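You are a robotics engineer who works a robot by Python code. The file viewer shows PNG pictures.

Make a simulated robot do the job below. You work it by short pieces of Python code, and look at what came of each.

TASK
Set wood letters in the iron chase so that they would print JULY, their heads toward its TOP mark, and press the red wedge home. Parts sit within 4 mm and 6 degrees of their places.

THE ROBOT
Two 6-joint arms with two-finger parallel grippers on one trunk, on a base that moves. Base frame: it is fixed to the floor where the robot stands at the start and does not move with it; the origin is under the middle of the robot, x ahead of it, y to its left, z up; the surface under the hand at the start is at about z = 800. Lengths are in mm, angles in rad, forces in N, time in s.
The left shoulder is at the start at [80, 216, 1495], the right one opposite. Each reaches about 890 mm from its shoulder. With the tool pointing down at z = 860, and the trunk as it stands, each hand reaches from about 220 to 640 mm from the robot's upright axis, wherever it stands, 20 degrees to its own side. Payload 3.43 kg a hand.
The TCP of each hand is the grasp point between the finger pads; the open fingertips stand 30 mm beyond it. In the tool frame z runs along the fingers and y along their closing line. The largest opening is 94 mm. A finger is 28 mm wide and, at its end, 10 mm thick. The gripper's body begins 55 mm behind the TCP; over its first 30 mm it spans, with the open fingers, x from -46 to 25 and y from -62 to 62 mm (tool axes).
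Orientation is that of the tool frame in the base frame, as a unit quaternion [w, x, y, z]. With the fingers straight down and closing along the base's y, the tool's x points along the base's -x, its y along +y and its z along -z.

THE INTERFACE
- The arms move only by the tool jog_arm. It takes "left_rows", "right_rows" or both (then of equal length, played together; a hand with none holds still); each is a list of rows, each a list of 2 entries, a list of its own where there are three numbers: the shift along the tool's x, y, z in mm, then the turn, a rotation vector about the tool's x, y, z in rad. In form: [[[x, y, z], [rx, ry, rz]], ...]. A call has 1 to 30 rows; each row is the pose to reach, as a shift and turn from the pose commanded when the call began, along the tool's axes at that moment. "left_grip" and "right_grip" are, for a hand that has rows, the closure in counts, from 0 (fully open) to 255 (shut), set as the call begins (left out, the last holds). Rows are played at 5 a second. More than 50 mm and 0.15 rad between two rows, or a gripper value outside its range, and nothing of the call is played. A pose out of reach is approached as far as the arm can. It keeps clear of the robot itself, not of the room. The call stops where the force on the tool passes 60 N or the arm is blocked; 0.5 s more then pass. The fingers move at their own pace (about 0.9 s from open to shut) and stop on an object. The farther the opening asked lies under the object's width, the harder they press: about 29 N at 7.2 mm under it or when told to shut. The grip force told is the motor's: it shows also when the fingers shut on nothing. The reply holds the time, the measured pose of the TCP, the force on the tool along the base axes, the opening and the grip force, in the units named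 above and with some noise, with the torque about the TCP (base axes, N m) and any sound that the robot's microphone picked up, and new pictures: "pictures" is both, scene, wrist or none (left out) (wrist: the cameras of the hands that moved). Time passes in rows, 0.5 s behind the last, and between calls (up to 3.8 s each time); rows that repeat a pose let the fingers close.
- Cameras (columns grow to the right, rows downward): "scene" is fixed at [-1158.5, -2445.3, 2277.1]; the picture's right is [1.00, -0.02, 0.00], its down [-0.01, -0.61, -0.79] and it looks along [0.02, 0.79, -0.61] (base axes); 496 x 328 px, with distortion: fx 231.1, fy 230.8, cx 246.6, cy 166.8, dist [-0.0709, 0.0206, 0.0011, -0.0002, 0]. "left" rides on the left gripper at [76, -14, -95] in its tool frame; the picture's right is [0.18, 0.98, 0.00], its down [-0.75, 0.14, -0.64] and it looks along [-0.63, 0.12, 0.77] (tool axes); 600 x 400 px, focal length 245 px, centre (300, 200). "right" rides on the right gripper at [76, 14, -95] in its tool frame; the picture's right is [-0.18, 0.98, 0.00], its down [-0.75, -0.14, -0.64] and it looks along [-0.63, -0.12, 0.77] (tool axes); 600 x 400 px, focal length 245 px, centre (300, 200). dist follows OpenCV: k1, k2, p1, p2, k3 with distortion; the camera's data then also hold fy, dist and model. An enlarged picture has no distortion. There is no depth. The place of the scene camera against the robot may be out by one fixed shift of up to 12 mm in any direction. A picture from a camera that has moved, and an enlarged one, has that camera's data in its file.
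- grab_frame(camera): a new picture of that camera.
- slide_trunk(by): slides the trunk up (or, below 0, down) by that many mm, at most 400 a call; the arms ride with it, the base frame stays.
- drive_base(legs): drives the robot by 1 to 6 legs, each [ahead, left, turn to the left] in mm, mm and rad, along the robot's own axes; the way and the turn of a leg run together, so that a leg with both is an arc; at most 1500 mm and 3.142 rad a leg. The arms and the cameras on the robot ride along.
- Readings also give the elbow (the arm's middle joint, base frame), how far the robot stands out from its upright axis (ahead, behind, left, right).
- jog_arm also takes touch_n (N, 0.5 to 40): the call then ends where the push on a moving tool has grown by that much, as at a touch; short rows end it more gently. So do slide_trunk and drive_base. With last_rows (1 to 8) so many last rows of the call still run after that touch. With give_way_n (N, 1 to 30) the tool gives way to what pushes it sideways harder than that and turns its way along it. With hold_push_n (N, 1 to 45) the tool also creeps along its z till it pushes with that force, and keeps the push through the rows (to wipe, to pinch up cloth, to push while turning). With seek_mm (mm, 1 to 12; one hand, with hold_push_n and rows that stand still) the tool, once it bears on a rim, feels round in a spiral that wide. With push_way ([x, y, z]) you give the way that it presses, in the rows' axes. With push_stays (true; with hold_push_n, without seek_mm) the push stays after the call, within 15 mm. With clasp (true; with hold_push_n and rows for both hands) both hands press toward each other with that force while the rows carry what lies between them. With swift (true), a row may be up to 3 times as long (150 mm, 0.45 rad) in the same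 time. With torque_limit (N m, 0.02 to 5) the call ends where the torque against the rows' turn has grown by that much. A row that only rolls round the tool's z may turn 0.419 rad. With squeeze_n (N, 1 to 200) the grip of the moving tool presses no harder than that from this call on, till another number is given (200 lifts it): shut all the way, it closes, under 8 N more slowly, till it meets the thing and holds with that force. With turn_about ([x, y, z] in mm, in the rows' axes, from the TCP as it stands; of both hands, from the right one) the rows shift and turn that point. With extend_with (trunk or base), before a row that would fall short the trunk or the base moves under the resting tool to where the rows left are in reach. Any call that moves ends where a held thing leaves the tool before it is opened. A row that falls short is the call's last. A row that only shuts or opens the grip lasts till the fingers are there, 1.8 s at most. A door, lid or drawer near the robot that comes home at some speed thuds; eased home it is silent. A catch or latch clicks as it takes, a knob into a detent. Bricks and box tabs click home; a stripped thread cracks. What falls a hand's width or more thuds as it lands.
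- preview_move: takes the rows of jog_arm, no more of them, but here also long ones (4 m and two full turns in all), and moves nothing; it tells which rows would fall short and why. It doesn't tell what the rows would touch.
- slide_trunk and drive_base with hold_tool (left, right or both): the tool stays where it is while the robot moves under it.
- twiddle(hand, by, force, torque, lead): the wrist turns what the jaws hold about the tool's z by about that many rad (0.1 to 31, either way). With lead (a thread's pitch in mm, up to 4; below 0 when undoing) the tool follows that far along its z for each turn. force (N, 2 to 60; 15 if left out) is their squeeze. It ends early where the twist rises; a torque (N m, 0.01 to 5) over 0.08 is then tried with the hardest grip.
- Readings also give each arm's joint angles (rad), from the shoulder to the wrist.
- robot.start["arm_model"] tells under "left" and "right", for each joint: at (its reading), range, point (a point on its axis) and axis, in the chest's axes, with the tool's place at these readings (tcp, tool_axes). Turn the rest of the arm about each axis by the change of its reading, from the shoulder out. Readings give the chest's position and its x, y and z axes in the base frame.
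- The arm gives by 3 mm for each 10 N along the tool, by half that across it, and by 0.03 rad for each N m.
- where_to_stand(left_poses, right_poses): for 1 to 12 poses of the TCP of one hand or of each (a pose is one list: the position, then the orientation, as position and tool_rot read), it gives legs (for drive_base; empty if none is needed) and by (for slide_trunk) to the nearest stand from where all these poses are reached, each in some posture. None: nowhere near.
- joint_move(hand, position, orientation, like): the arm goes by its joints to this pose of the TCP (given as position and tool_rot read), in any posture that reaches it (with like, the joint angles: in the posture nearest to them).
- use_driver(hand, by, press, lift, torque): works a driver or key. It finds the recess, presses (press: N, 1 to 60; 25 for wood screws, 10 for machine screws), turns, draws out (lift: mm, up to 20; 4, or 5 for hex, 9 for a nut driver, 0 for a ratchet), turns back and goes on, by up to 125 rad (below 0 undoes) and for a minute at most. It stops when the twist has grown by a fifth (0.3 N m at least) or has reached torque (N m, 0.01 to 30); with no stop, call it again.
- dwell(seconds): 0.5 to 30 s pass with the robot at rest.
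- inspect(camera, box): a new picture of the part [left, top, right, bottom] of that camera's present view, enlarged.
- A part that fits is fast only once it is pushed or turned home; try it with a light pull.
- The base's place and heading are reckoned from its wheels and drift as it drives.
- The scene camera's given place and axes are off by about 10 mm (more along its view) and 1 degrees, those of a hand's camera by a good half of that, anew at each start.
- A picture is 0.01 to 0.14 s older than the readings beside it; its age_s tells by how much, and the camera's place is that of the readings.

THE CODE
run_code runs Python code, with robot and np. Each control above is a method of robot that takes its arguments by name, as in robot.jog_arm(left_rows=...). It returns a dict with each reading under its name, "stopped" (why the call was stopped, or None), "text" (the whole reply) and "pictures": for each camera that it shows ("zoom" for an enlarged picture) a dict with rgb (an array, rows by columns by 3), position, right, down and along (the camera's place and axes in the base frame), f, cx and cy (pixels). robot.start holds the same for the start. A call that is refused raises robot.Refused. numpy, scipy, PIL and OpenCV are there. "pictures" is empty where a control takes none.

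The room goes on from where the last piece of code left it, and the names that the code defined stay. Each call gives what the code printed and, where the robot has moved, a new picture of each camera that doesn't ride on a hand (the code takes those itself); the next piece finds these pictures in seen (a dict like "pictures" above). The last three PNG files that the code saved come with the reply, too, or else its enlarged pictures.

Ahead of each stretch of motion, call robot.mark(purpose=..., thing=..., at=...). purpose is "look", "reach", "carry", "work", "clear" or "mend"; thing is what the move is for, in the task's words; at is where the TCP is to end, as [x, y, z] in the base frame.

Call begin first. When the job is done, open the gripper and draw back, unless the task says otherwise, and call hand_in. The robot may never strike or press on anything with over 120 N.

Request:
begin()

```text
The code runs in /workdir/runs/start0.
clock: 0.0
left_position: [530.2, 93.4, 1062.0]
left_tool_rot: [0.001, 0.0, 1.0, 0.0]
left_wrist_force: [-0.5, 0.0, 0.3]
left_wrist_torque: [0.0, 0.04, 0.02]
left_finger_gap: 94.2
left_grasp_force: 0.0
left_joint angles: [-0.265, 0.358, 0.0, 1.642, 0.0, -2.0, 0.265]
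left_elbow: [234.6, 171.3, 1170.5]
right_position: [435.7, -318.4, 1018.5]
right_tool_rot: [0.001, 0.0, 1.0, 0.0]
right_wrist_force: [0.4, 0.3, -0.1]
right_wrist_torque: [0.0, 0.01, 0.04]
right_finger_gap: 94.1
right_grasp_force: 0.1
right_joint angles: [0.281, 0.073, 0.0, 1.894, 0.0, -1.965, -0.279]
right_elbow: [141.8, -233.1, 1135.6]
trunk travel left (down, up): [-826.0, 14.0]
robot x, y, heading: [-1.2, 2.5, -0.003]
stands out: [578.0, 369.0, 366.0, 380.0]
chest position: [0.2, 0.0, 1492.7]
chest axes: [[1.0, 0.0, -0.0002], [0.0, 1.0, 0.0], [0.0002, 0.0, 1.0]]
at 0 s; pictures: scene
```

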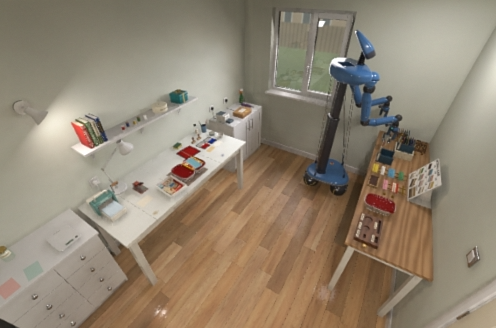

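```python
from PIL import Image
import cv2
print(robot.start.keys())
print(robot.start['arm_model'])
def save(p,name):
    Image.fromarray(np.asarray(p['rgb']).astype(np.uint8)).save(name)
z=robot.inspect(camera='scene',box=[340,110,460,260]); save(z['pictures']['zoom'],'z.png')
L=robot.grab_frame(camera='left')['pictures']['left']; save(L,'l.png')
R=robot.grab_frame(camera='right')['pictures']['right']; save(R,'r.png')
print({k:v for k,v in L.items() if k!='rgb'})
print({k:v for k,v in R.items() if k!='rgb'})
```

```text
dict_keys(['stopped', 'text', 'clock', 'left_position', 'left_tool_rot', 'left_wrist_force', 'left_wrist_torque', 'left_finger_gap', 'left_grasp_force', 'left_joint angles', 'left_elbow', 'right_position', 'right_tool_rot', 'right_wrist_force', 'right_wrist_torque', 'right_finger_gap', 'right_grasp_force', 'right_joint angles', 'right_elbow', 'trunk travel left (down, up)', 'robot x, y, heading', 'stands out', 'chest position', 'chest axes', 'pictures', 'arm_model'])
{'left': {'at': [-0.26616, 0.35797, 0.0, 1.64183, 0.0, -1.9998, 0.26616], 'range': [[-1.8675, 1.8675], [-1.15192, 2.16421], [0.0, 0.0], [0.03491, 2.56563], [-2.86234, 2.86234], [-2.00713, 2.00713], [-3.00197, 3.00197]], 'point': [[79.7, 215.7, 102.1], [79.7, 215.7, 0.2], [116.5, 205.7, -101.6], [235.7, 173.2, -326.2], [339.7, 144.8, -317.6], [529.2, 93.2, -227.7], [529.2, 93.2, -297.7]], 'axis': [[-0.0002, 0.0, 1.0], [-0.263, -0.9648, 0.0], [0.0, 0.0, 0.0], [-0.263, -0.9648, 0.0], [-0.8772, 0.2392, -0.4163], [-0.263, -0.9648, 0.0], [-0.0003, 0.0, 1.0]], 'slides': [False, False, False, False, False, False, False], 'tcp': [529.2, 93.2, -432.7], 'tool_axes': [[-1.0, 0.0, -0.0003], [0.0, 1.0, 0.0], [0.0003, 0.0, -1.0]]}, 'right': {'at': [0.28082, 0.07313, 0.0, 1.89368, 0.00087, -1.96576, -0.27925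], 'range': [[-1.8675, 1.8675], [-1.15192, 2.16421], [0.0, 0.0], [0.03491, 2.56563], [-2.86234, 2.86234], [-2.00713, 2.00713], [-3.00197, 3.00197]], 'point': [[79.7, -215.6, 102.1], [79.7, -215.6, 0.2], [87.3, -217.8, -108.2], [140.7, -233.1, -358.5], [244.5, -263.1, -353.4], [435.9, -318.3, -270.1], [436.0, -318.3, -340.1]], 'axis': [[0.0002, 0.0, -1.0], [-0.2771, -0.9608, 0.0], [0.0, 0.0, 0.0], [-0.2771, -0.9608, 0.0], [0.8864, -0.2557, 0.386], [-0.2768, -0.9609, -0.0008], [0.0014, 0.0004, -1.0]], 'slides': [False, False, False, False, False, False, False], 'tcp': [436.2, -318.2, -475.1], 'tool_axes': [[-1.0, 0.0012, -0.0014], [0.0012, 1.0, 0.0004], [0.0014, 0.0004, -1.0]]}}
{'position': array([ 454.9,   78.7, 1156.1]), 'right': array([-1.845e-01,  9.828e-01, -8.000e-04]), 'down': array([0.7537, 0.142 , 0.6417]), 'along': array([ 0.6308,  0.1178, -0.767 ]), 'f': 245.3, 'cx': 300.0, 'cy': 200.0, 'age_s': 0.045}
{'position': array([ 360.9, -304.3, 1115.6]), 'right': array([1.858e-01, 9.826e-01, 3.000e-04]), 'down': array([ 0.7534, -0.1428,  0.6419]), 'along': array([ 0.6308, -0.119 , -0.7668]), 'f': 245.3, 'cx': 300.0, 'cy': 200.0, 'age_s': 0.016}
at 0 s; pictures: z.png, l.png, r.png
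```

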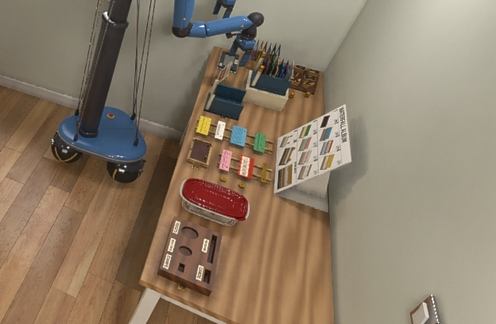

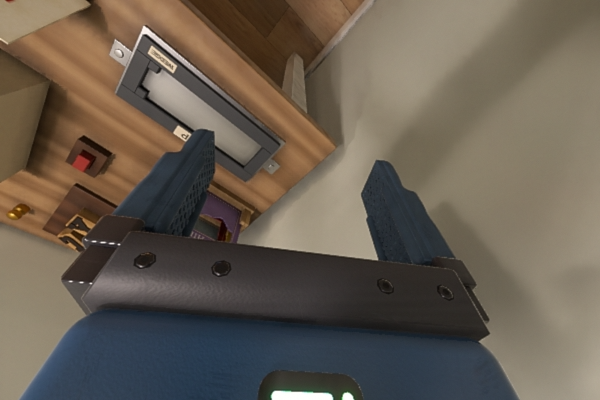

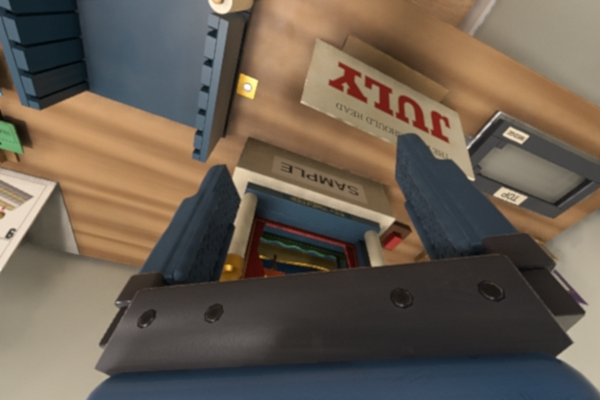

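```python
def rot(p): return np.asarray(p['rgb']).astype(np.uint8)[::-1,::-1]
z=robot.inspect(camera='scene',box=[375,115,435,165]); save(z['pictures']['zoom'],'z.png')
z1=robot.inspect(camera='left',box=[90,10,300,200])['pictures']['zoom']; Image.fromarray(rot(z1)).save('z1.png')
z2=robot.inspect(camera='left',box=[0,110,210,270])['pictures']['zoom']; Image.fromarray(rot(z2)).save('z2.png')
print({k:v for k,v in z1.items() if k!='rgb'}, z1['rgb'].shape)
```

```text
{'position': array([ 454.9,   78.7, 1156.1]), 'right': array([-1.845e-01,  9.828e-01, -8.000e-04]), 'down': array([0.7537, 0.142 , 0.6417]), 'along': array([ 0.6308,  0.1178, -0.767 ]), 'f': 516.5, 'cx': 521.1, 'cy': 400.0, 'age_s': 0.045} (400, 600, 3)
at 0 s; pictures: z.png, z1.png, z2.png
```

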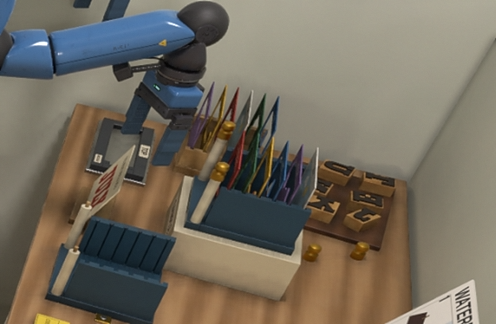

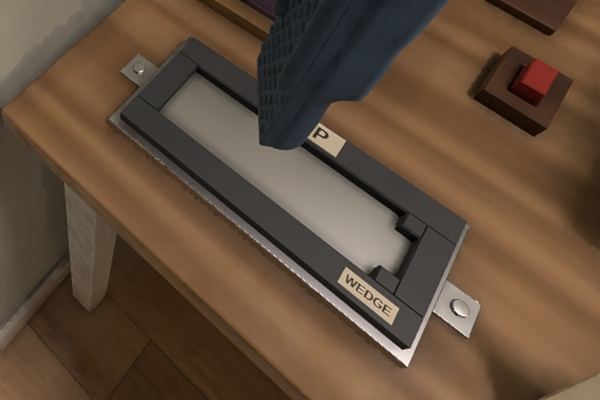

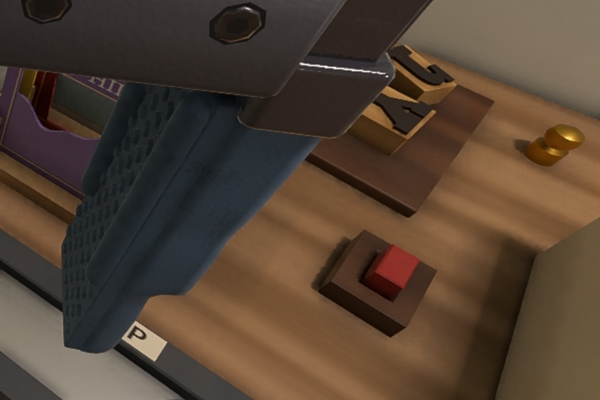

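```python
def proj(p,P):
    P=np.asarray(P,float); d=P-np.asarray(p['position'])
    x=d@np.asarray(p['right']); y=d@np.asarray(p['down']); z=d@np.asarray(p['along'])
    return np.stack([p['cx']+p['f']*x/z, p['cy']+p.get('fy',p['f'])*y/z],-1)
def ray(p,u,v):
    d=np.asarray(p['along'])+np.asarray(p['right'])*(u-p['cx'])/p['f']+np.asarray(p['down'])*(v-p['cy'])/p.get('fy',p['f'])
    return d/np.linalg.norm(d)
def bp(p,u,v,z):
    d=ray(p,u,v); o=np.asarray(p['position']); return o+d*(z-o[2])/d[2]
def tri(obs):
    A=np.zeros((3,3));b=np.zeros(3)
    for p,u,v in obs:
        d=ray(p,u,v);M=np.eye(3)-np.outer(d,d);A+=M;b+=M@np.asarray(p['position'])
    X=np.linalg.solve(A,b)
    return X,[np.round(proj(p,X)-[u,v],1) for p,u,v in obs]
def top(p,z,x0,x1,y0,y1,s=2,grid=50):
    # up = +x, left = +y
    xs=x1-(np.arange(int((x1-x0)*s))+.5)/s; ys=y1-(np.arange(int((y1-y0)*s))+.5)/s
    X,Y=np.meshgrid(xs,ys,indexing='ij'); P=np.stack([X,Y,np.full_like(X,z)],-1)
    uv=proj(p,P).astype(np.float32)-0.5
    im=cv2.remap(np.asarray(p['rgb']).astype(np.uint8),uv[...,0],uv[...,1],cv2.INTER_CUBIC)
    if grid:
        ov=im.copy()
        for x in range(int(np.ceil(x0/grid)*grid),int(x1),grid):
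            r=int((x1-x)*s); cv2.line(ov,(0,r),(im.shape[1],r),(0,255,255),1); cv2.putText(im,str(x),(2,r-2),0,0.4,(255,255,0),1); cv2.putText(ov,str(x),(2,r-2),0,0.4,(255,255,0),1)
        for y in range(int(np.ceil(y0/grid)*grid),int(y1),grid):
            c=int((y1-y)*s); cv2.line(ov,(c,0),(c,im.shape[0]),(0,255,255),1); cv2.putText(im,str(y),(c+2,12),0,0.4,(255,255,0),1); cv2.putText(ov,str(y),(c+2,12),0,0.4,(255,255,0),1)
        im=cv2.addWeighted(im,0.7,ov,0.3,0)
    return im
Image.fromarray(top(L,800,350,1200,-400,400,1)).save('t1.png')
zs=robot.inspect(camera='scene',box=[375,115,445,165])['pictures']['zoom']
Image.fromarray(top(zs,800,350,1200,-400,400,1)).save('t2.png')
zs2=robot.inspect(camera='scene',box=[405,133,435,155])['pictures']['zoom']; save(zs2,'z.png')
```

```text
at 0 s; pictures: t1.png, t2.png, z.png
```

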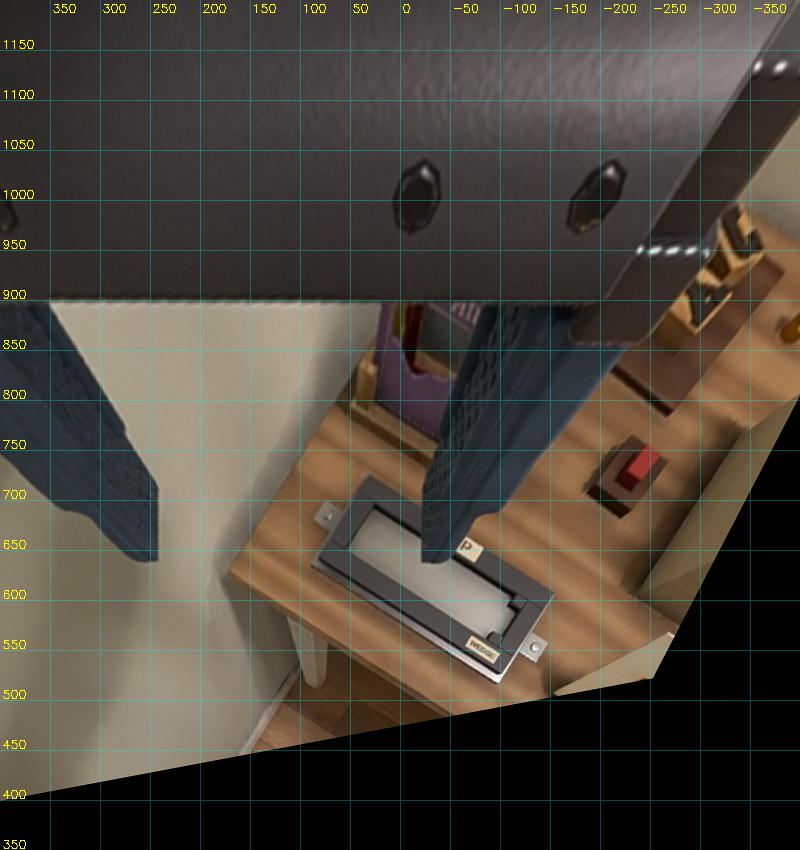

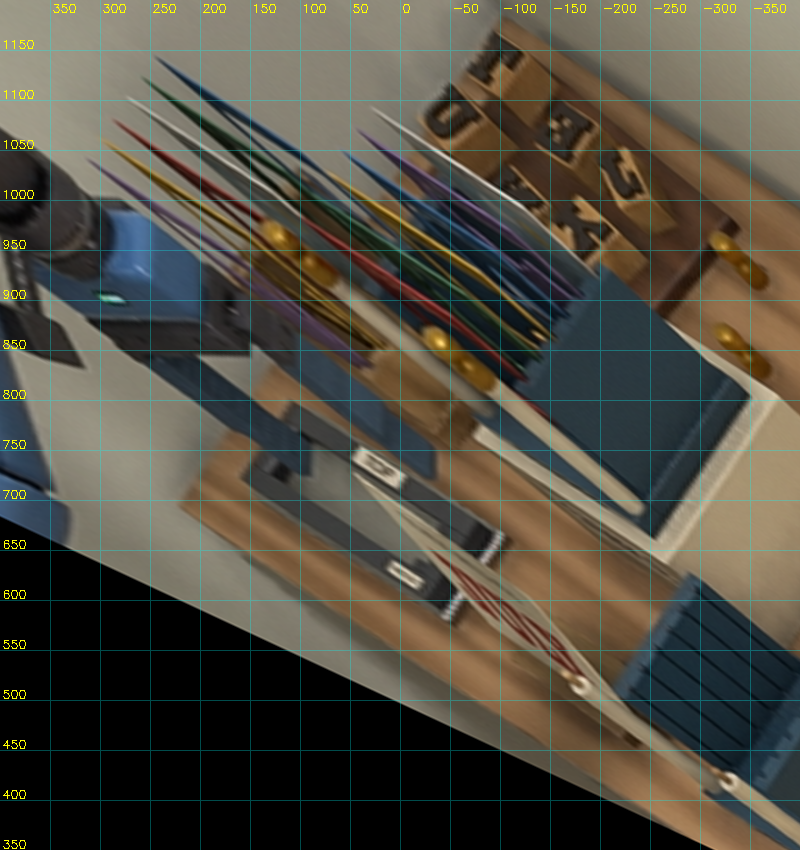

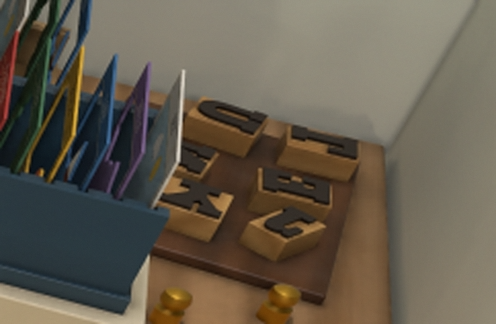

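```python
zs=robot.inspect(camera='scene',box=[250,100,450,240])['pictures']['zoom']; save(zs,'z.png')
Image.fromarray(top(zs,0,-1000,1200,-1200,1400,0.35,grid=200)).save('t2.png')
zs3=robot.inspect(camera='scene',box=[290,20,440,200])['pictures']['zoom']; 
Image.fromarray(zs3['rgb']).resize((992,656),Image.LANCZOS).save('z3.png')
```

```text
at 0 s; pictures: z.png, t2.png, z3.png
```

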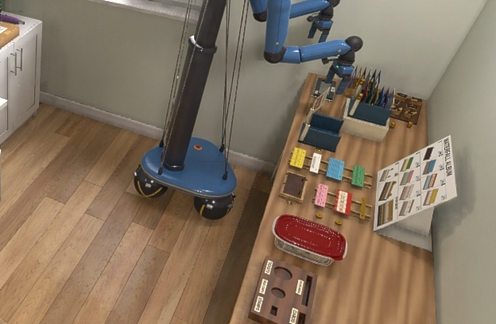

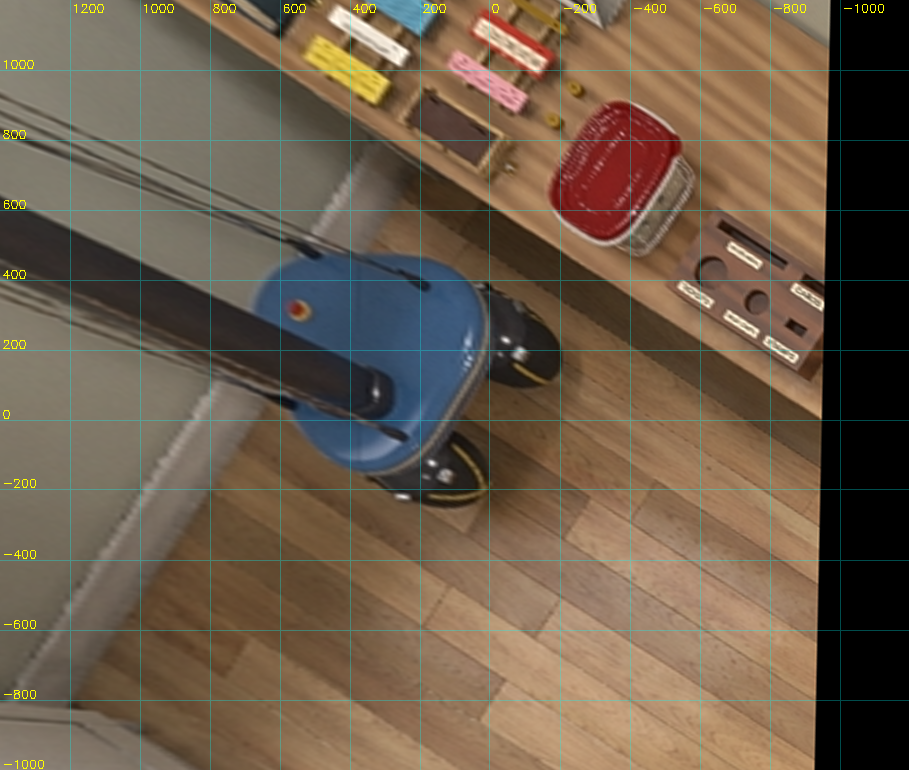

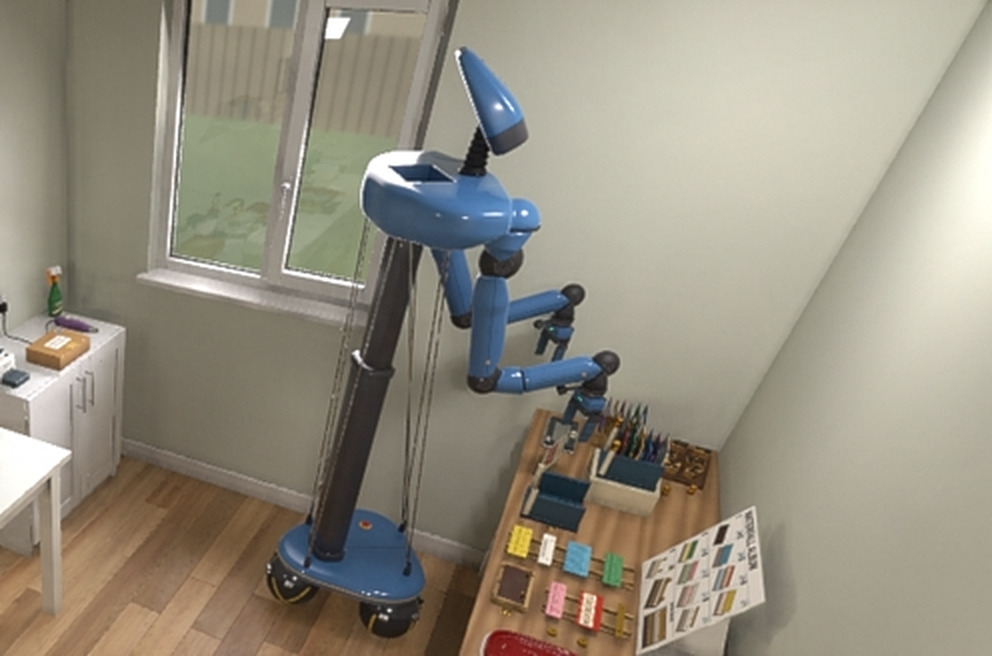

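```python
def mosaic(cam,box,k=6):
    # stitch enlarged pictures to one picture with k-fold resolution
    l,t,r,b=box; w,h=600//k,400//k
    W,H=int((r-l)*k),int((b-t)*k); out=np.zeros((H,W,3),np.uint8); meta=None
    for y in range(t,b,h-2):
        for x in range(l,r,w-2):
            x0=min(x,600-w); y0=min(y,400-h)
            p=robot.inspect(camera=cam,box=[x0,y0,x0+w,y0+h])['pictures']['zoom']
            if meta is None:
                meta={q:p[q] for q in ('position','right','down','along')}; meta.update(f=245.3*k,cx=(300-l)*k,cy=(200-t)*k)
            s=meta['f']/p['f']
            M=np.array([[s,0,meta['cx']-s*p['cx']+0.5*s-0.5],[0,s,meta['cy']-s*p['cy']+0.5*s-0.5]])
            im=cv2.warpAffine(np.asarray(p['rgb']).astype(np.uint8),M,(W,H),flags=cv2.INTER_CUBIC,borderMode=cv2.BORDER_REPLICATE)
            m=cv2.warpAffine(np.full(p['rgb'].shape[:2],255,np.uint8),M,(W,H),flags=cv2.INTER_NEAREST)>0
            out[m]=im[m]
    meta['rgb']=out; return meta
import time
t=time.time()
A0=mosaic('left',[50,10,300,200],6); save(A0,'a0.png')
B0=mosaic('right',[455,100,600,230],6); save(B0,'b0.png')
print(time.time()-t)
```

```text
6.005507946014404
at 0 s; pictures: a0.png, b0.png
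```

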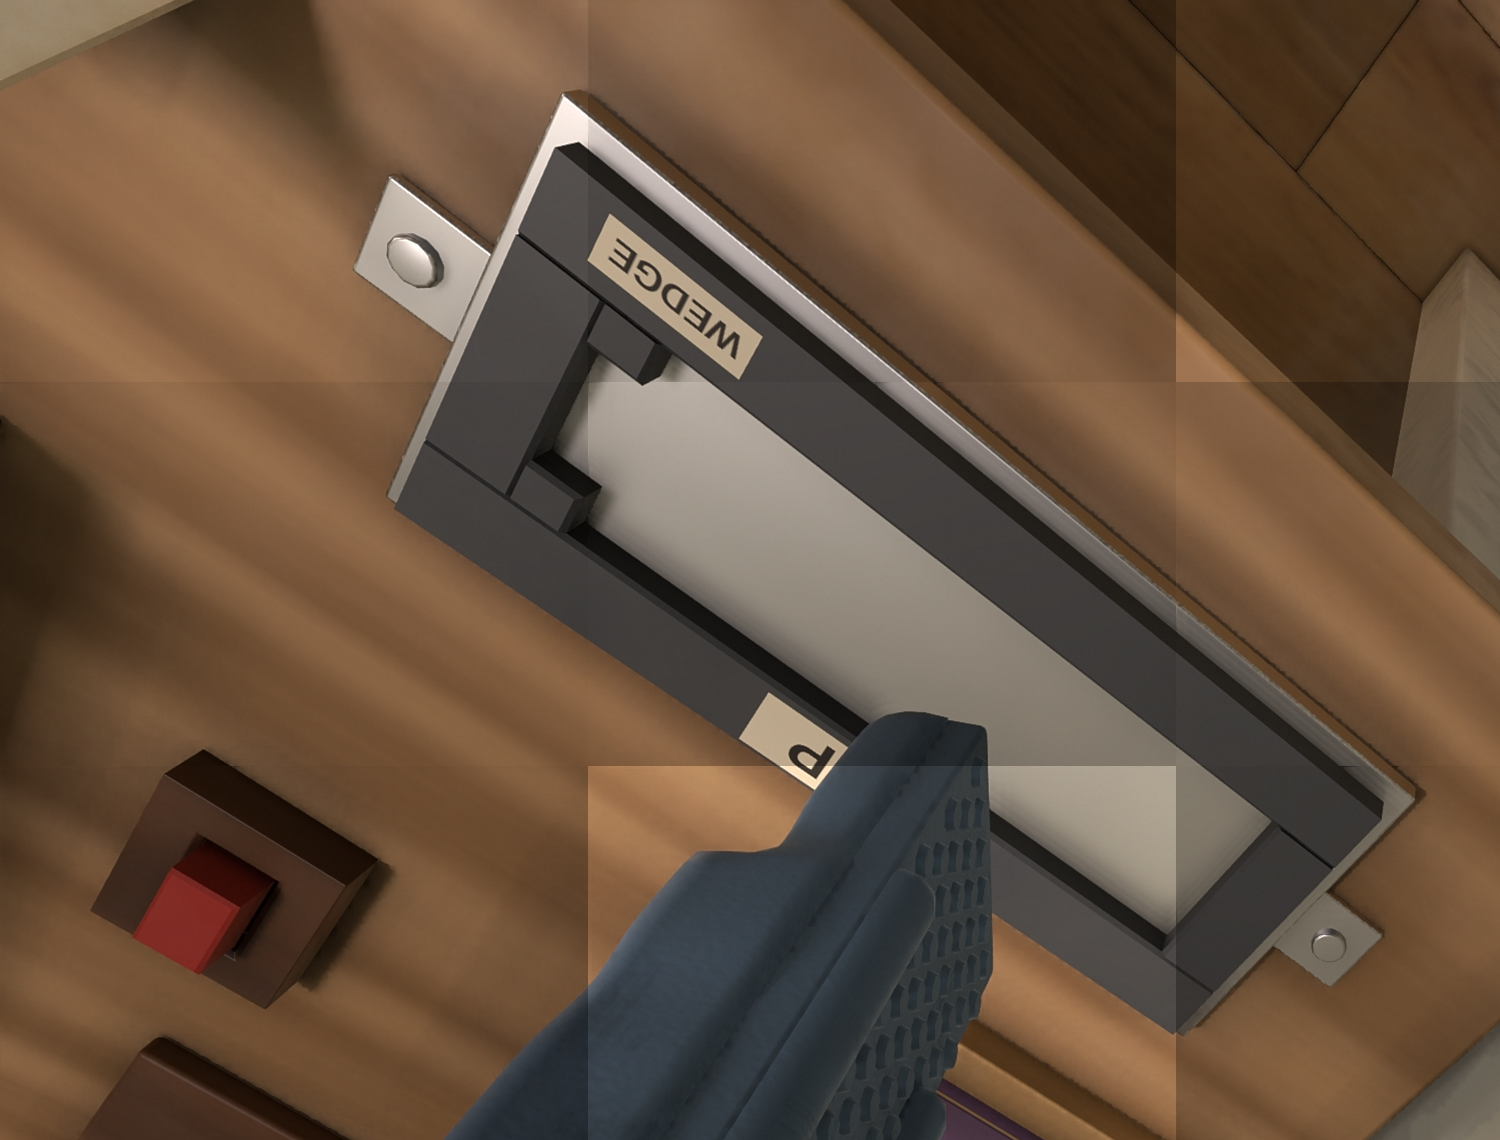

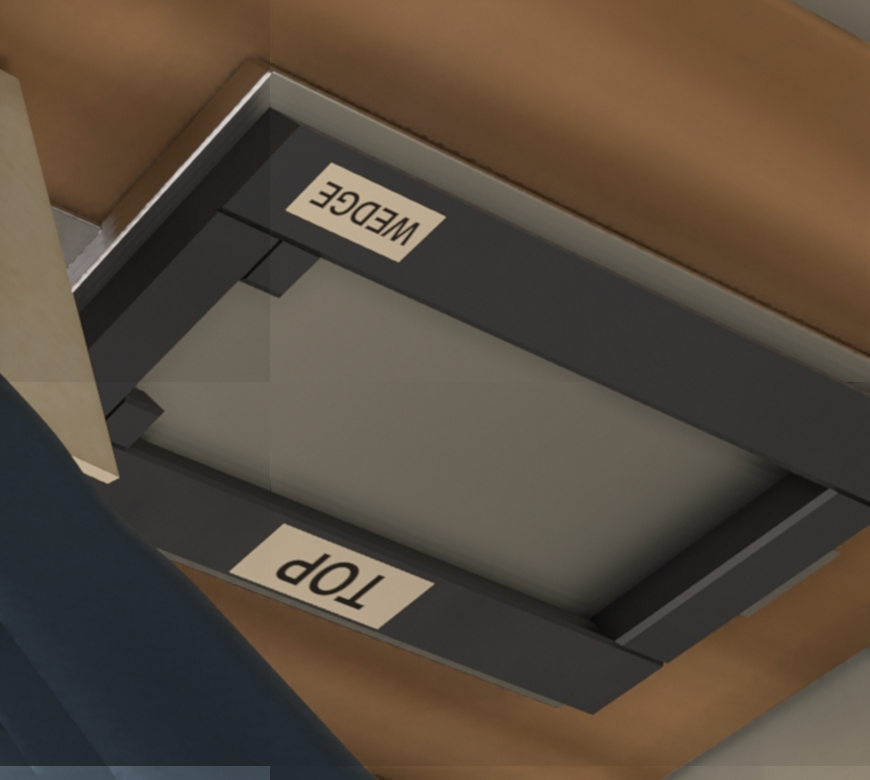

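```python
pairs=[((610,213),(331,162)),((763,337),(446,216)),((740,379),(399,262)),((587,260),(286,210)),((768,692),(283,523)),((738,737),(229,571)),((1176,1034),(593,714)),((564,94),(271,71)),((578,142),(271,108))]
for a,b in pairs: print(tri([(A0,*a),(B0,*b)]))
for n,uv in dict(o1=(556,149),o2=(1381,819),o3=(1176,1034),o4=(395,509),i1=(602,303),i2=(1280,829),i3=(1163,950),i4=(508,494)).items(): print(n,bp(A0,*uv,815).round(1))
a=bp(A0,556,149,815);b=bp(A0,1381,819,815); print(np.degrees(np.arctan2(*(b-a)[[1,0]]))-90)
zs3=robot.inspect(camera='scene',box=[295,140,370,200])['pictures']['zoom']; 
Image.fromarray(zs3['rgb']).resize((992,656),Image.LANCZOS).save('z3.png')
zs4=robot.inspect(camera='scene',box=[315,70,410,160])['pictures']['zoom']; 
Image.fromarray(zs4['rgb']).resize((992,656),Image.LANCZOS).save('z4.png')
z1=robot.inspect(camera='right',box=[230,20,490,260])['pictures']['zoom']; Image.fromarray(rot(z1)).save('z1.png')
```

```text
(array([528.67460166, -77.76933878, 832.18353886]), [array([ 0.5, -1.5]), array([-0.5,  1.4])])
(array([544.71691913, -51.6510842 , 833.65752449]), [array([ 0.5, -1.3]), array([-0.5,  1.2])])
(array([553.7146139 , -57.25837519, 833.73765544]), [array([-0. ,  0.5]), array([ 0.2, -0.6])])
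(array([537.68202137, -83.50115934, 832.55836883]), [array([ 0.3, -0.4]), array([-0.1,  0.3])])
(array([620.40538068, -59.90409041, 835.33418232]), [array([-1.5,  4.1]), array([ 0.9, -4.2])])
(array([633.18523844, -68.20997418, 835.52712422]), [array([-2. ,  5.1]), array([ 1. , -5.3])])
(array([697.08796365,  35.77930783, 839.97042836]), [array([-2.7,  6.4]), array([ 1. , -7.2])])
(array([512.53336379, -87.63761051, 821.24592261]), [array([ 0.8, -3.3]), array([-1.1,  3. ])])
(array([519.82947648, -86.08102439, 822.51374461]), [array([ 0.6, -2.2]), array([-0.7,  2. ])])
o1 [523.7 -94.4 815. ]
o2 [635.9  81.5 815. ]
o3 [713.8  33.1 815. ]
o4 [ 601.  -144.3  815. ]
i1 [549.8 -90.9 815. ]
i2 [643.5  56.4 815. ]
i3 [686.   28.3 815. ]
i4 [ 593.  -118.8  815. ]
-32.55519697673029
at 0 s; pictures: z3.png, z4.png, z1.png
```

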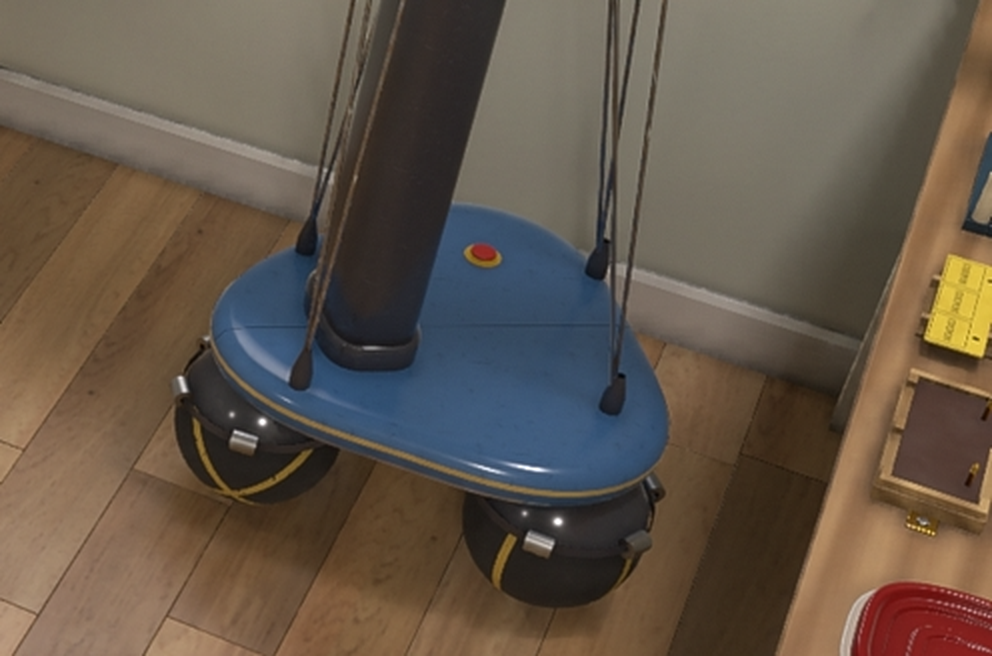

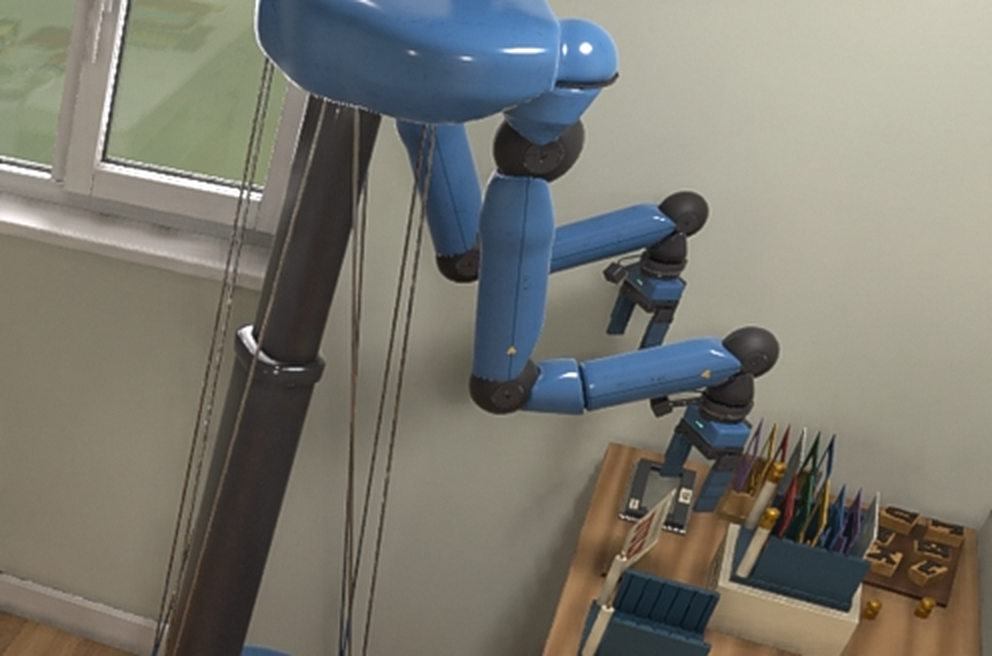

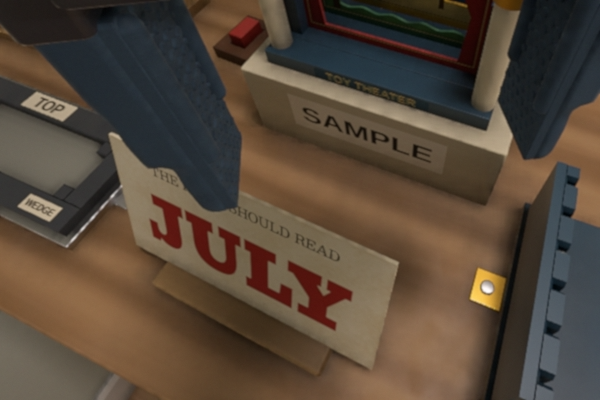

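```python
th=np.radians(-32.6); U=np.array([np.cos(th),np.sin(th),0]); V=np.array([-np.sin(th),np.cos(th),0])
def uvz(P): return np.array([P@U,P@V,P[2]]).round(1)
S=robot.inspect(camera='scene',box=[372,118,436,160])['pictures']['zoom']
S2=dict(S); S2['rgb']=np.array(Image.fromarray(S['rgb']).resize((1488,984),Image.LANCZOS)); 
for k in ('f','cx','cy'): S2[k]=S[k]*3
S2.pop('fy',None)
im=S2['rgb'].copy()
for uv in [(556,149),(1381,819),(1176,1034),(395,509),(675,297)]:
    q=proj(S2,bp(A0,*uv,833)); cv2.circle(im,tuple(q.astype(int)),4,(255,0,0),-1); print(q,uvz(bp(A0,*uv,833)))
Image.fromarray(im).save('z3.png')
A1=mosaic('left',[0,170,270,270],4); save(A1,'a1.png')
```

```text
[159.90563152 519.2510793 ] [484.  208.4 833. ]
[201.60849641 371.28467152] [483.9 406.  833. ]
[364.59681882 408.8233004 ] [570.7 407.1 833. ]
[330.73735685 561.87109405] [571.3 208.  833. ]
[181.75426496 502.95843366] [492.4 234.4 833. ]
at 0 s; pictures: z3.png, a1.png
```

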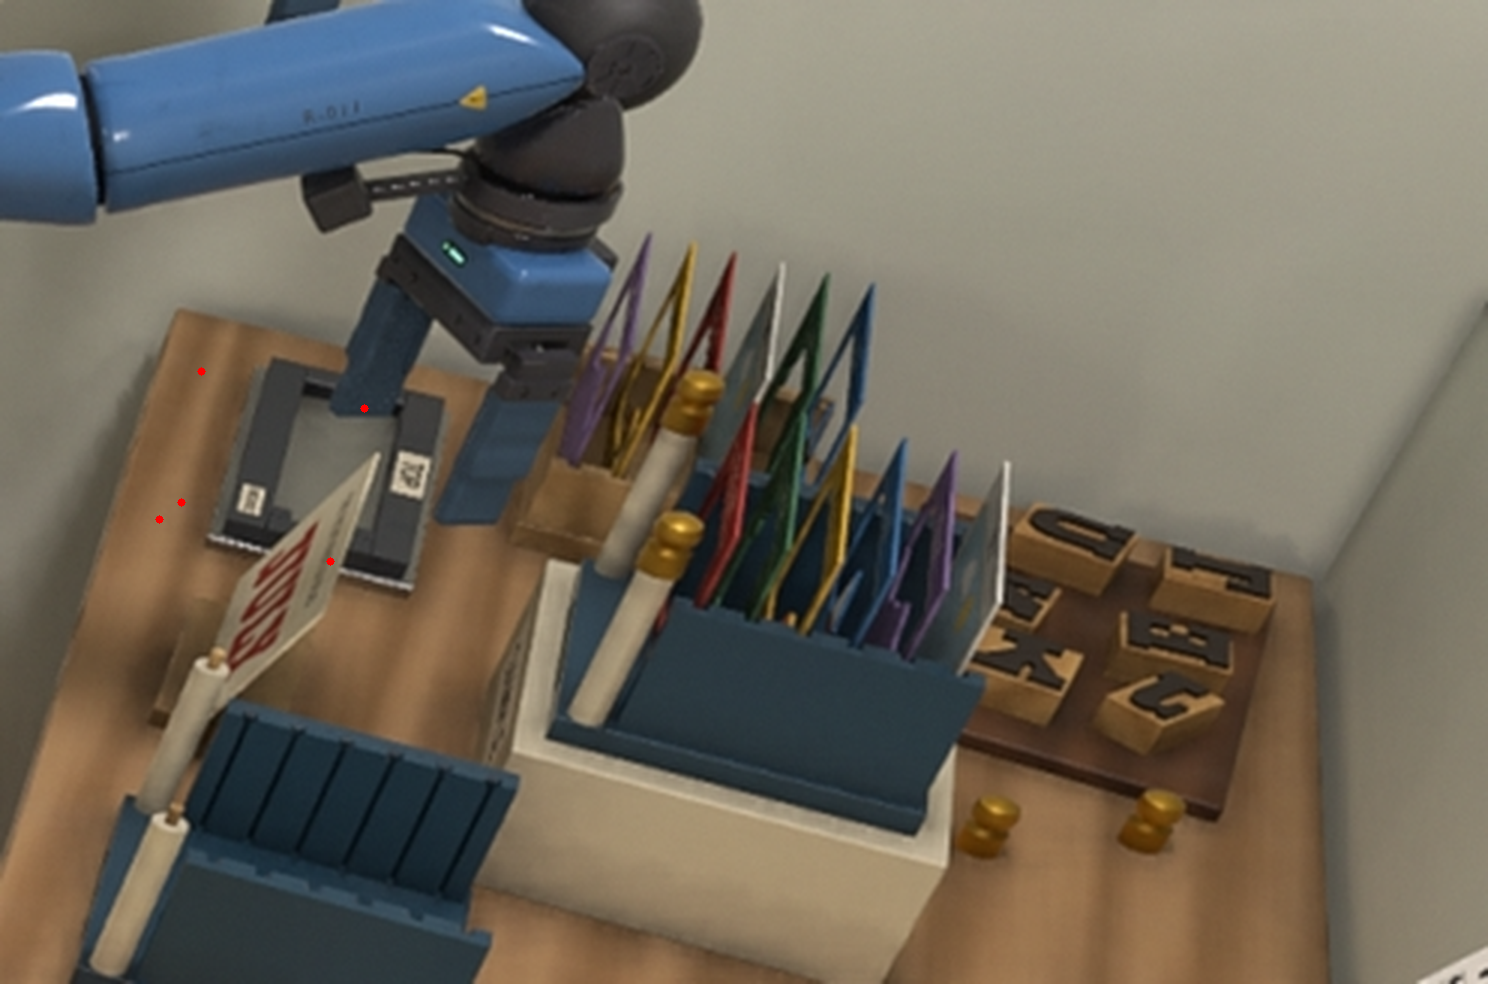

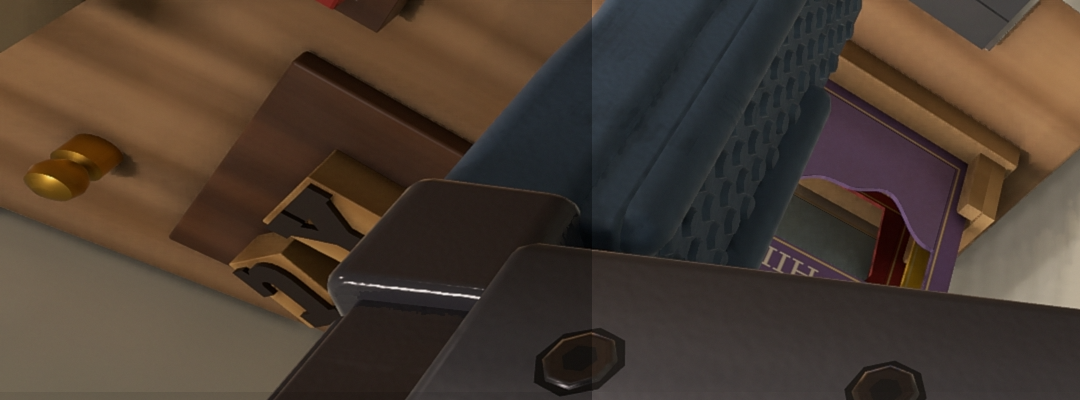

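```python
S3=dict(S2); S3['cx']+=76; S3['cy']-=10
for n,a,b in [('tray far right',(171,237),(1224,806)),('Y',(310,205),(1025,655)),('J',(285,287),(1170,695)),('knob',(55,180),(997,810))]:
    X,r=tri([(A1,*a),(S3,*b)]); print(n,uvz(X),r)
for n,b,z in [('U',(1078,530),850),('L',(1215,570),850),('E',(1180,642),850),('J',(1170,695),850),('Y',(1025,655),850),('?',(1010,595),850),('tcorner',(1312,580),810),('tc0',(180,310),810),('rack',(515,543),812)]:
    print(n,uvz(bp(S3,*b,z)))
for n,b,z in [('rack fl',(1018,160),816),('tray nr',(300,60),820),('rack',(845,50),816)]: print(n,uvz(bp(A1,*b,z)))
def bpv(p,u,v,val,ax):
    d=ray(p,u,v); o=np.asarray(p['position']); return o+d*(val-o@ax)/(d@ax)
for n,b,v in [('purple top far',(650,234),440),('blue top far',(873,286),440),('blue top near',(860,420),310),('white top near',(757,405),310),('theatre white far',(1007,462),110),('knob',(703,380),110),('card',(378,453),190)]: print(n,uvz(bpv(S3,*b,v,V)))
print(uvz(tri([(B0,112,480),(S3,378,453)])[0]))
```

```text
tray far right [964.1 181.9 815.5] [array([-1.6,  4.5]), array([-4.1,  2.7])]
Y [858.7 234.  841.2] [array([-5.9, 16.3]), array([-13.9,   9. ])]
J [928.9 239.1 839.2] [array([-3. ,  8.5]), array([-7.4,  5.3])]
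knob [880.6 142.5 827.5] [array([ 22.6, -55.9]), array([ 47.1, -31. ])]
U [884.7 394.3 850. ]
L [949.3 384.6 850. ]
E [932.6 288.9 850. ]
J [927.9 225.4 850. ]
Y [861.8 230.6 850. ]
? [853.8 296.2 850. ]
tcorner [1012.8  486.6  810. ]
tc0 [427.6 493.9 810. ]
rack [626.2 293.1 812. ]
rack fl [624.5 460.8 816. ]
tray nr [784.  202.4 820. ]
rack [623.8 369.2 816. ]
purple top far [636.9 440.  944.2]
blue top far [748.4 440.  942.5]
blue top near [754.4 310.  922.3]
white top near [706.8 310.  917.4]
theatre white far [ 793.1  110.  1008.6]
knob [ 655.5  110.  1014.9]
card [537.3 190.  895.3]
[535.2 154.  912.8]
at 0 s; pictures: none, as the robot has not moved
```

```python
def corr(p,k=2):
    q=dict(p); q.pop('fy',None)
    for a in ('f','cx','cy'): q[a]=p[a]*k
    q['cx']+=76*q['f']/S2['f']*0.85; q['cy']-=10*q['f']/S2['f']; return q
Z3=corr(zs3); Z4=corr(zs4); Y=np.array([0,1.,0])
m=bpv(Z3,604,343,0,Y); m2=bpv(Z3,302,318,0,Y); print(m,m2)
for uv in [(612,412),(597,277),(300,388),(305,252)]: print(bp(Z3,*uv,m[2]).round())
for uv in [(550,530),(255,430)]: print('ball',bp(Z3,*uv,110).round())
yy=abs(bp(Z3,612,412,m[2])[1])
for uv,y in [((665,0),-yy),((610,0),-yy),((640,0),yy)]: print(bpv(Z3,*uv,y,Y).round())
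for uv,y in [((367,650),-yy),((400,380),-yy),((433,125),-yy),((345,650),yy),((425,125),yy)]: print(bpv(Z4,*uv,y,Y).round())
print('check wrist',proj(Z4,[436,-318,1223]),proj(Z4,[80,-216,1495]))
for uv in [(306,78),(372,3)]: print('baseboard',uvz(bp(L,*uv,0)))
for uv in [(1421,303),(1466,250),(1490,275)]: print('leg foot',uvz(bp(A0,*uv,0)))
for uv in [(845,0),(1500,560)]: print('edge',uvz(bp(A0,*uv,810)))
print(uvz(bp(L,336,149,810)))
from scipy.spatial.transform import Rotation as Rot
def Rq(q): return Rot.from_quat([q[1],q[2],q[3],q[0]])
def qR(R): q=R.as_quat(); return [q[3],q[0],q[1],q[2]]
def down(yaw): return Rot.from_euler('z',yaw)*Rq([0,0,1,0])
def W(u,v,z): return u*U+v*V+np.array([0,0,z])
poses=[list(W(*p))+qR(down(th+np.pi/2)) for p in [(950,385,855),(930,235,855),(527,370,855),(527,235,855),(527,300,930)]]
print(robot.where_to_stand(left_poses=poses))
z1=robot.inspect(camera='left',box=[260,0,410,160])['pictures']['zoom']; save(z1,'z1.png')
```

```text
[197.87060341   0.         256.00826417] [-206.95184626    0.          304.52283068]
[ 161. -137.  256.]
[237. 140. 256.]
[-221.  -82.  256.]
[-144.  204.  256.]
ball [  97. -197.  110.]
ball [-235.    3.  110.]
[  66. -137.  861.]
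[   4. -137.  862.]
[179. 137. 694.]
[ 119. -137.  557.]
[  30. -137. 1101.]
[ -34. -137. 1510.]
[225. 137. 354.]
[  86.  137. 1419.]
check wrist [739.68146594 358.43292108] [531.24035881 153.42857718]
baseboard [525.5 519.4   0. ]
baseboard [177.2 519.4   0. ]
leg foot [532.  414.6  -0. ]
leg foot [487.  415.9   0. ]
leg foot [486.7 437.9   0. ]
edge [434.  231.3 810. ]
edge [424.9 390.1 810. ]
[437.4 479.2 810. ]
{'stopped': None, 'text': 'legs: None\nby: None', 'legs': None, 'by': None, 'pictures': {}}
at 0 s; pictures: scene, z1.png
```

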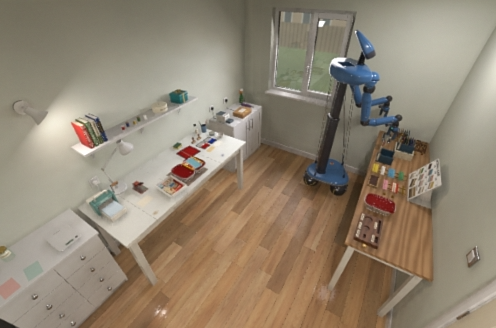

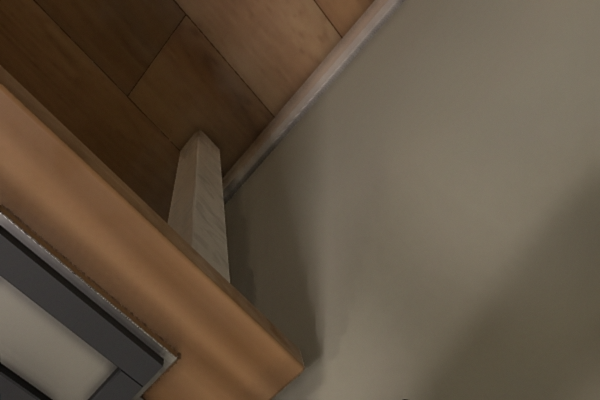

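```python
def integ(legs,s=(0,0,0)):
    x,y,h=s
    for a,l,t in legs:
        if abs(t)>1e-6: dx=(np.sin(t)*a-(1-np.cos(t))*l)/t; dy=((1-np.cos(t))*a+np.sin(t)*l)/t
        else: dx,dy=a,l
        x+=np.cos(h)*dx-np.sin(h)*dy; y+=np.sin(h)*dx+np.cos(h)*dy; h+=t
    return np.array([x,y,h])
def ask(ps,yaw=th+np.pi/2):
    r=robot.where_to_stand(left_poses=[list(W(*p))+qR(down(yaw)) for p in ps])
    s=integ(r['legs']) if r['legs'] is not None else None
    print(ps,round(np.degrees(yaw-th)),r['legs'],r['by'],None if s is None else (uvz(s)[:2],round(np.degrees(s[2]-th))))
for yw in (th+np.pi/2,th-np.pi/2):
  for ps in ([(950,385,855)],[(930,235,855)],[(860,235,855)],[(885,394,855)],[(705,200,855)],[(527,370,855)],[(860,235,855),(527,370,855)],[(950,385,855),(527,330,855)]): ask(ps,yw)
```

```text
[(950, 385, 855)] 90 [[300.0, 0.0, 0.0], [0.0, 0.0, -1.571]] -200.0 (array([252.7, 161.6]), -57)
[(930, 235, 855)] 90 [[225.0, -150.0, 0.0], [0.0, 0.0, -1.047]] -200.0 (array([270.4,  -5.1]), -27)
[(860, 235, 855)] 90 [[225.0, -225.0, 0.0], [0.0, 0.0, -0.524]] -200.0 (array([310.8, -68.3]), 3)
[(885, 394, 855)] 90 [[300.0, 0.0, 0.0], [0.0, 0.0, -1.047]] -200.0 (array([252.7, 161.6]), -27)
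[(705, 200, 855)] 90 [[225.0, -150.0, 0.0]] -200.0 (array([270.4,  -5.1]), 33)
[(527, 370, 855)] 90 [[150.0, -75.0, 0.0]] -100.0 (array([166.8,  17.6]), 33)
[(860, 235, 855), (527, 370, 855)] 90 [[300.0, -75.0, 0.0], [0.0, 0.0, -0.524]] -100.0 (array([293.1,  98.4]), 3)
[(950, 385, 855), (527, 330, 855)] 90 [[300.0, -75.0, 0.0], [0.0, 0.0, -0.524]] -200.0 (array([293.1,  98.4]), 3)
[(950, 385, 855)] -90 [[300.0, 0.0, 0.0], [0.0, 0.0, -1.571]] -200.0 (array([252.7, 161.6]), -57)
[(930, 235, 855)] -90 [[225.0, -150.0, 0.0], [0.0, 0.0, -1.047]] -200.0 (array([270.4,  -5.1]), -27)
[(860, 235, 855)] -90 [[225.0, -225.0, 0.0], [0.0, 0.0, -0.524]] -200.0 (array([310.8, -68.3]), 3)
[(885, 394, 855)] -90 [[300.0, 0.0, 0.0], [0.0, 0.0, -1.047]] -200.0 (array([252.7, 161.6]), -27)
[(705, 200, 855)] -90 [[225.0, -150.0, 0.0]] -200.0 (array([270.4,  -5.1]), 33)
[(527, 370, 855)] -90 [[150.0, -75.0, 0.0]] -100.0 (array([166.8,  17.6]), 33)
[(860, 235, 855), (527, 370, 855)] -90 [[300.0, -75.0, 0.0], [0.0, 0.0, -0.524]] -100.0 (array([293.1,  98.4]), 3)
[(950, 385, 855), (527, 330, 855)] -90 [[300.0, -75.0, 0.0], [0.0, 0.0, -0.524]] -200.0 (array([293.1,  98.4]), 3)
at 0 s; pictures: scene
```

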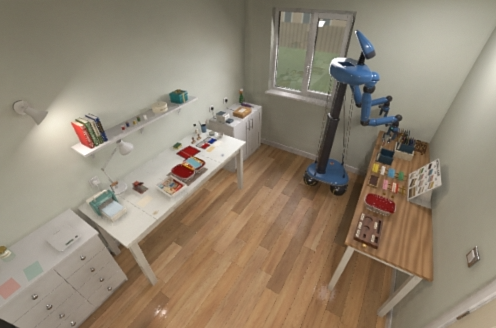

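```python
B1=mosaic('right',[190,120,420,290],4); save(B1,'b1.png')
A2=mosaic('left',[0,0,120,190],4); save(A2,'a2.png')
X,r=tri([(R,232,266),(S3,672,535)]); print('right knob',uvz(X),r)
X,r=tri([(R,222,2),(S3,170,818)]); print('pillar',uvz(X),r)
X,r=tri([(R,222,2),(S3,214,660)]); print('pillar',uvz(X),r)
X,r=tri([(R,236,168),(S3,512,752)]); print('box top right',uvz(X),r)
X,r=tri([(R,396,217),(S3,547,562)]); print('box top left',uvz(X),r)
for uv in [(248,137),(387,185)]: print('box foot',uvz(bp(R,*uv,810)))
for uv in [(46,80),(24,168),(0,182)]: print('box L',uvz(bp(L,*uv,810)),uvz(bp(L,*uv,890)))
```

```text
right knob [652.1 -48.1 998.9] [array([0.3, 6.7]), array([-9.8,  7.3])]
pillar [ 497.3 -127.   823.1] [array([ 0.6, -3.2]), array([5.7, 0.7])]
pillar [ 488.3 -108.2  907.3] [array([ 0.8, -4.2]), array([5.4, 0.6])]
box top right [630.8 -73.2 881.6] [array([ 0.1, -1.6]), array([ 4.4, -1.4])]
box top left [629.4 139.6 881.5] [array([-0. , -0.2]), array([ 0.9, -0.5])]
box foot [629.3 -71.9 810. ]
box foot [627.2 147.1 810. ]
box L [630.5 127.9 810. ] [563.5 170.3 890. ]
box L [815.6 128.4 810. ] [705.9 170.7 890. ]
box L [879.1 102.6 810. ] [754.7 150.9 890. ]
at 0 s; pictures: b1.png, a2.png
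```

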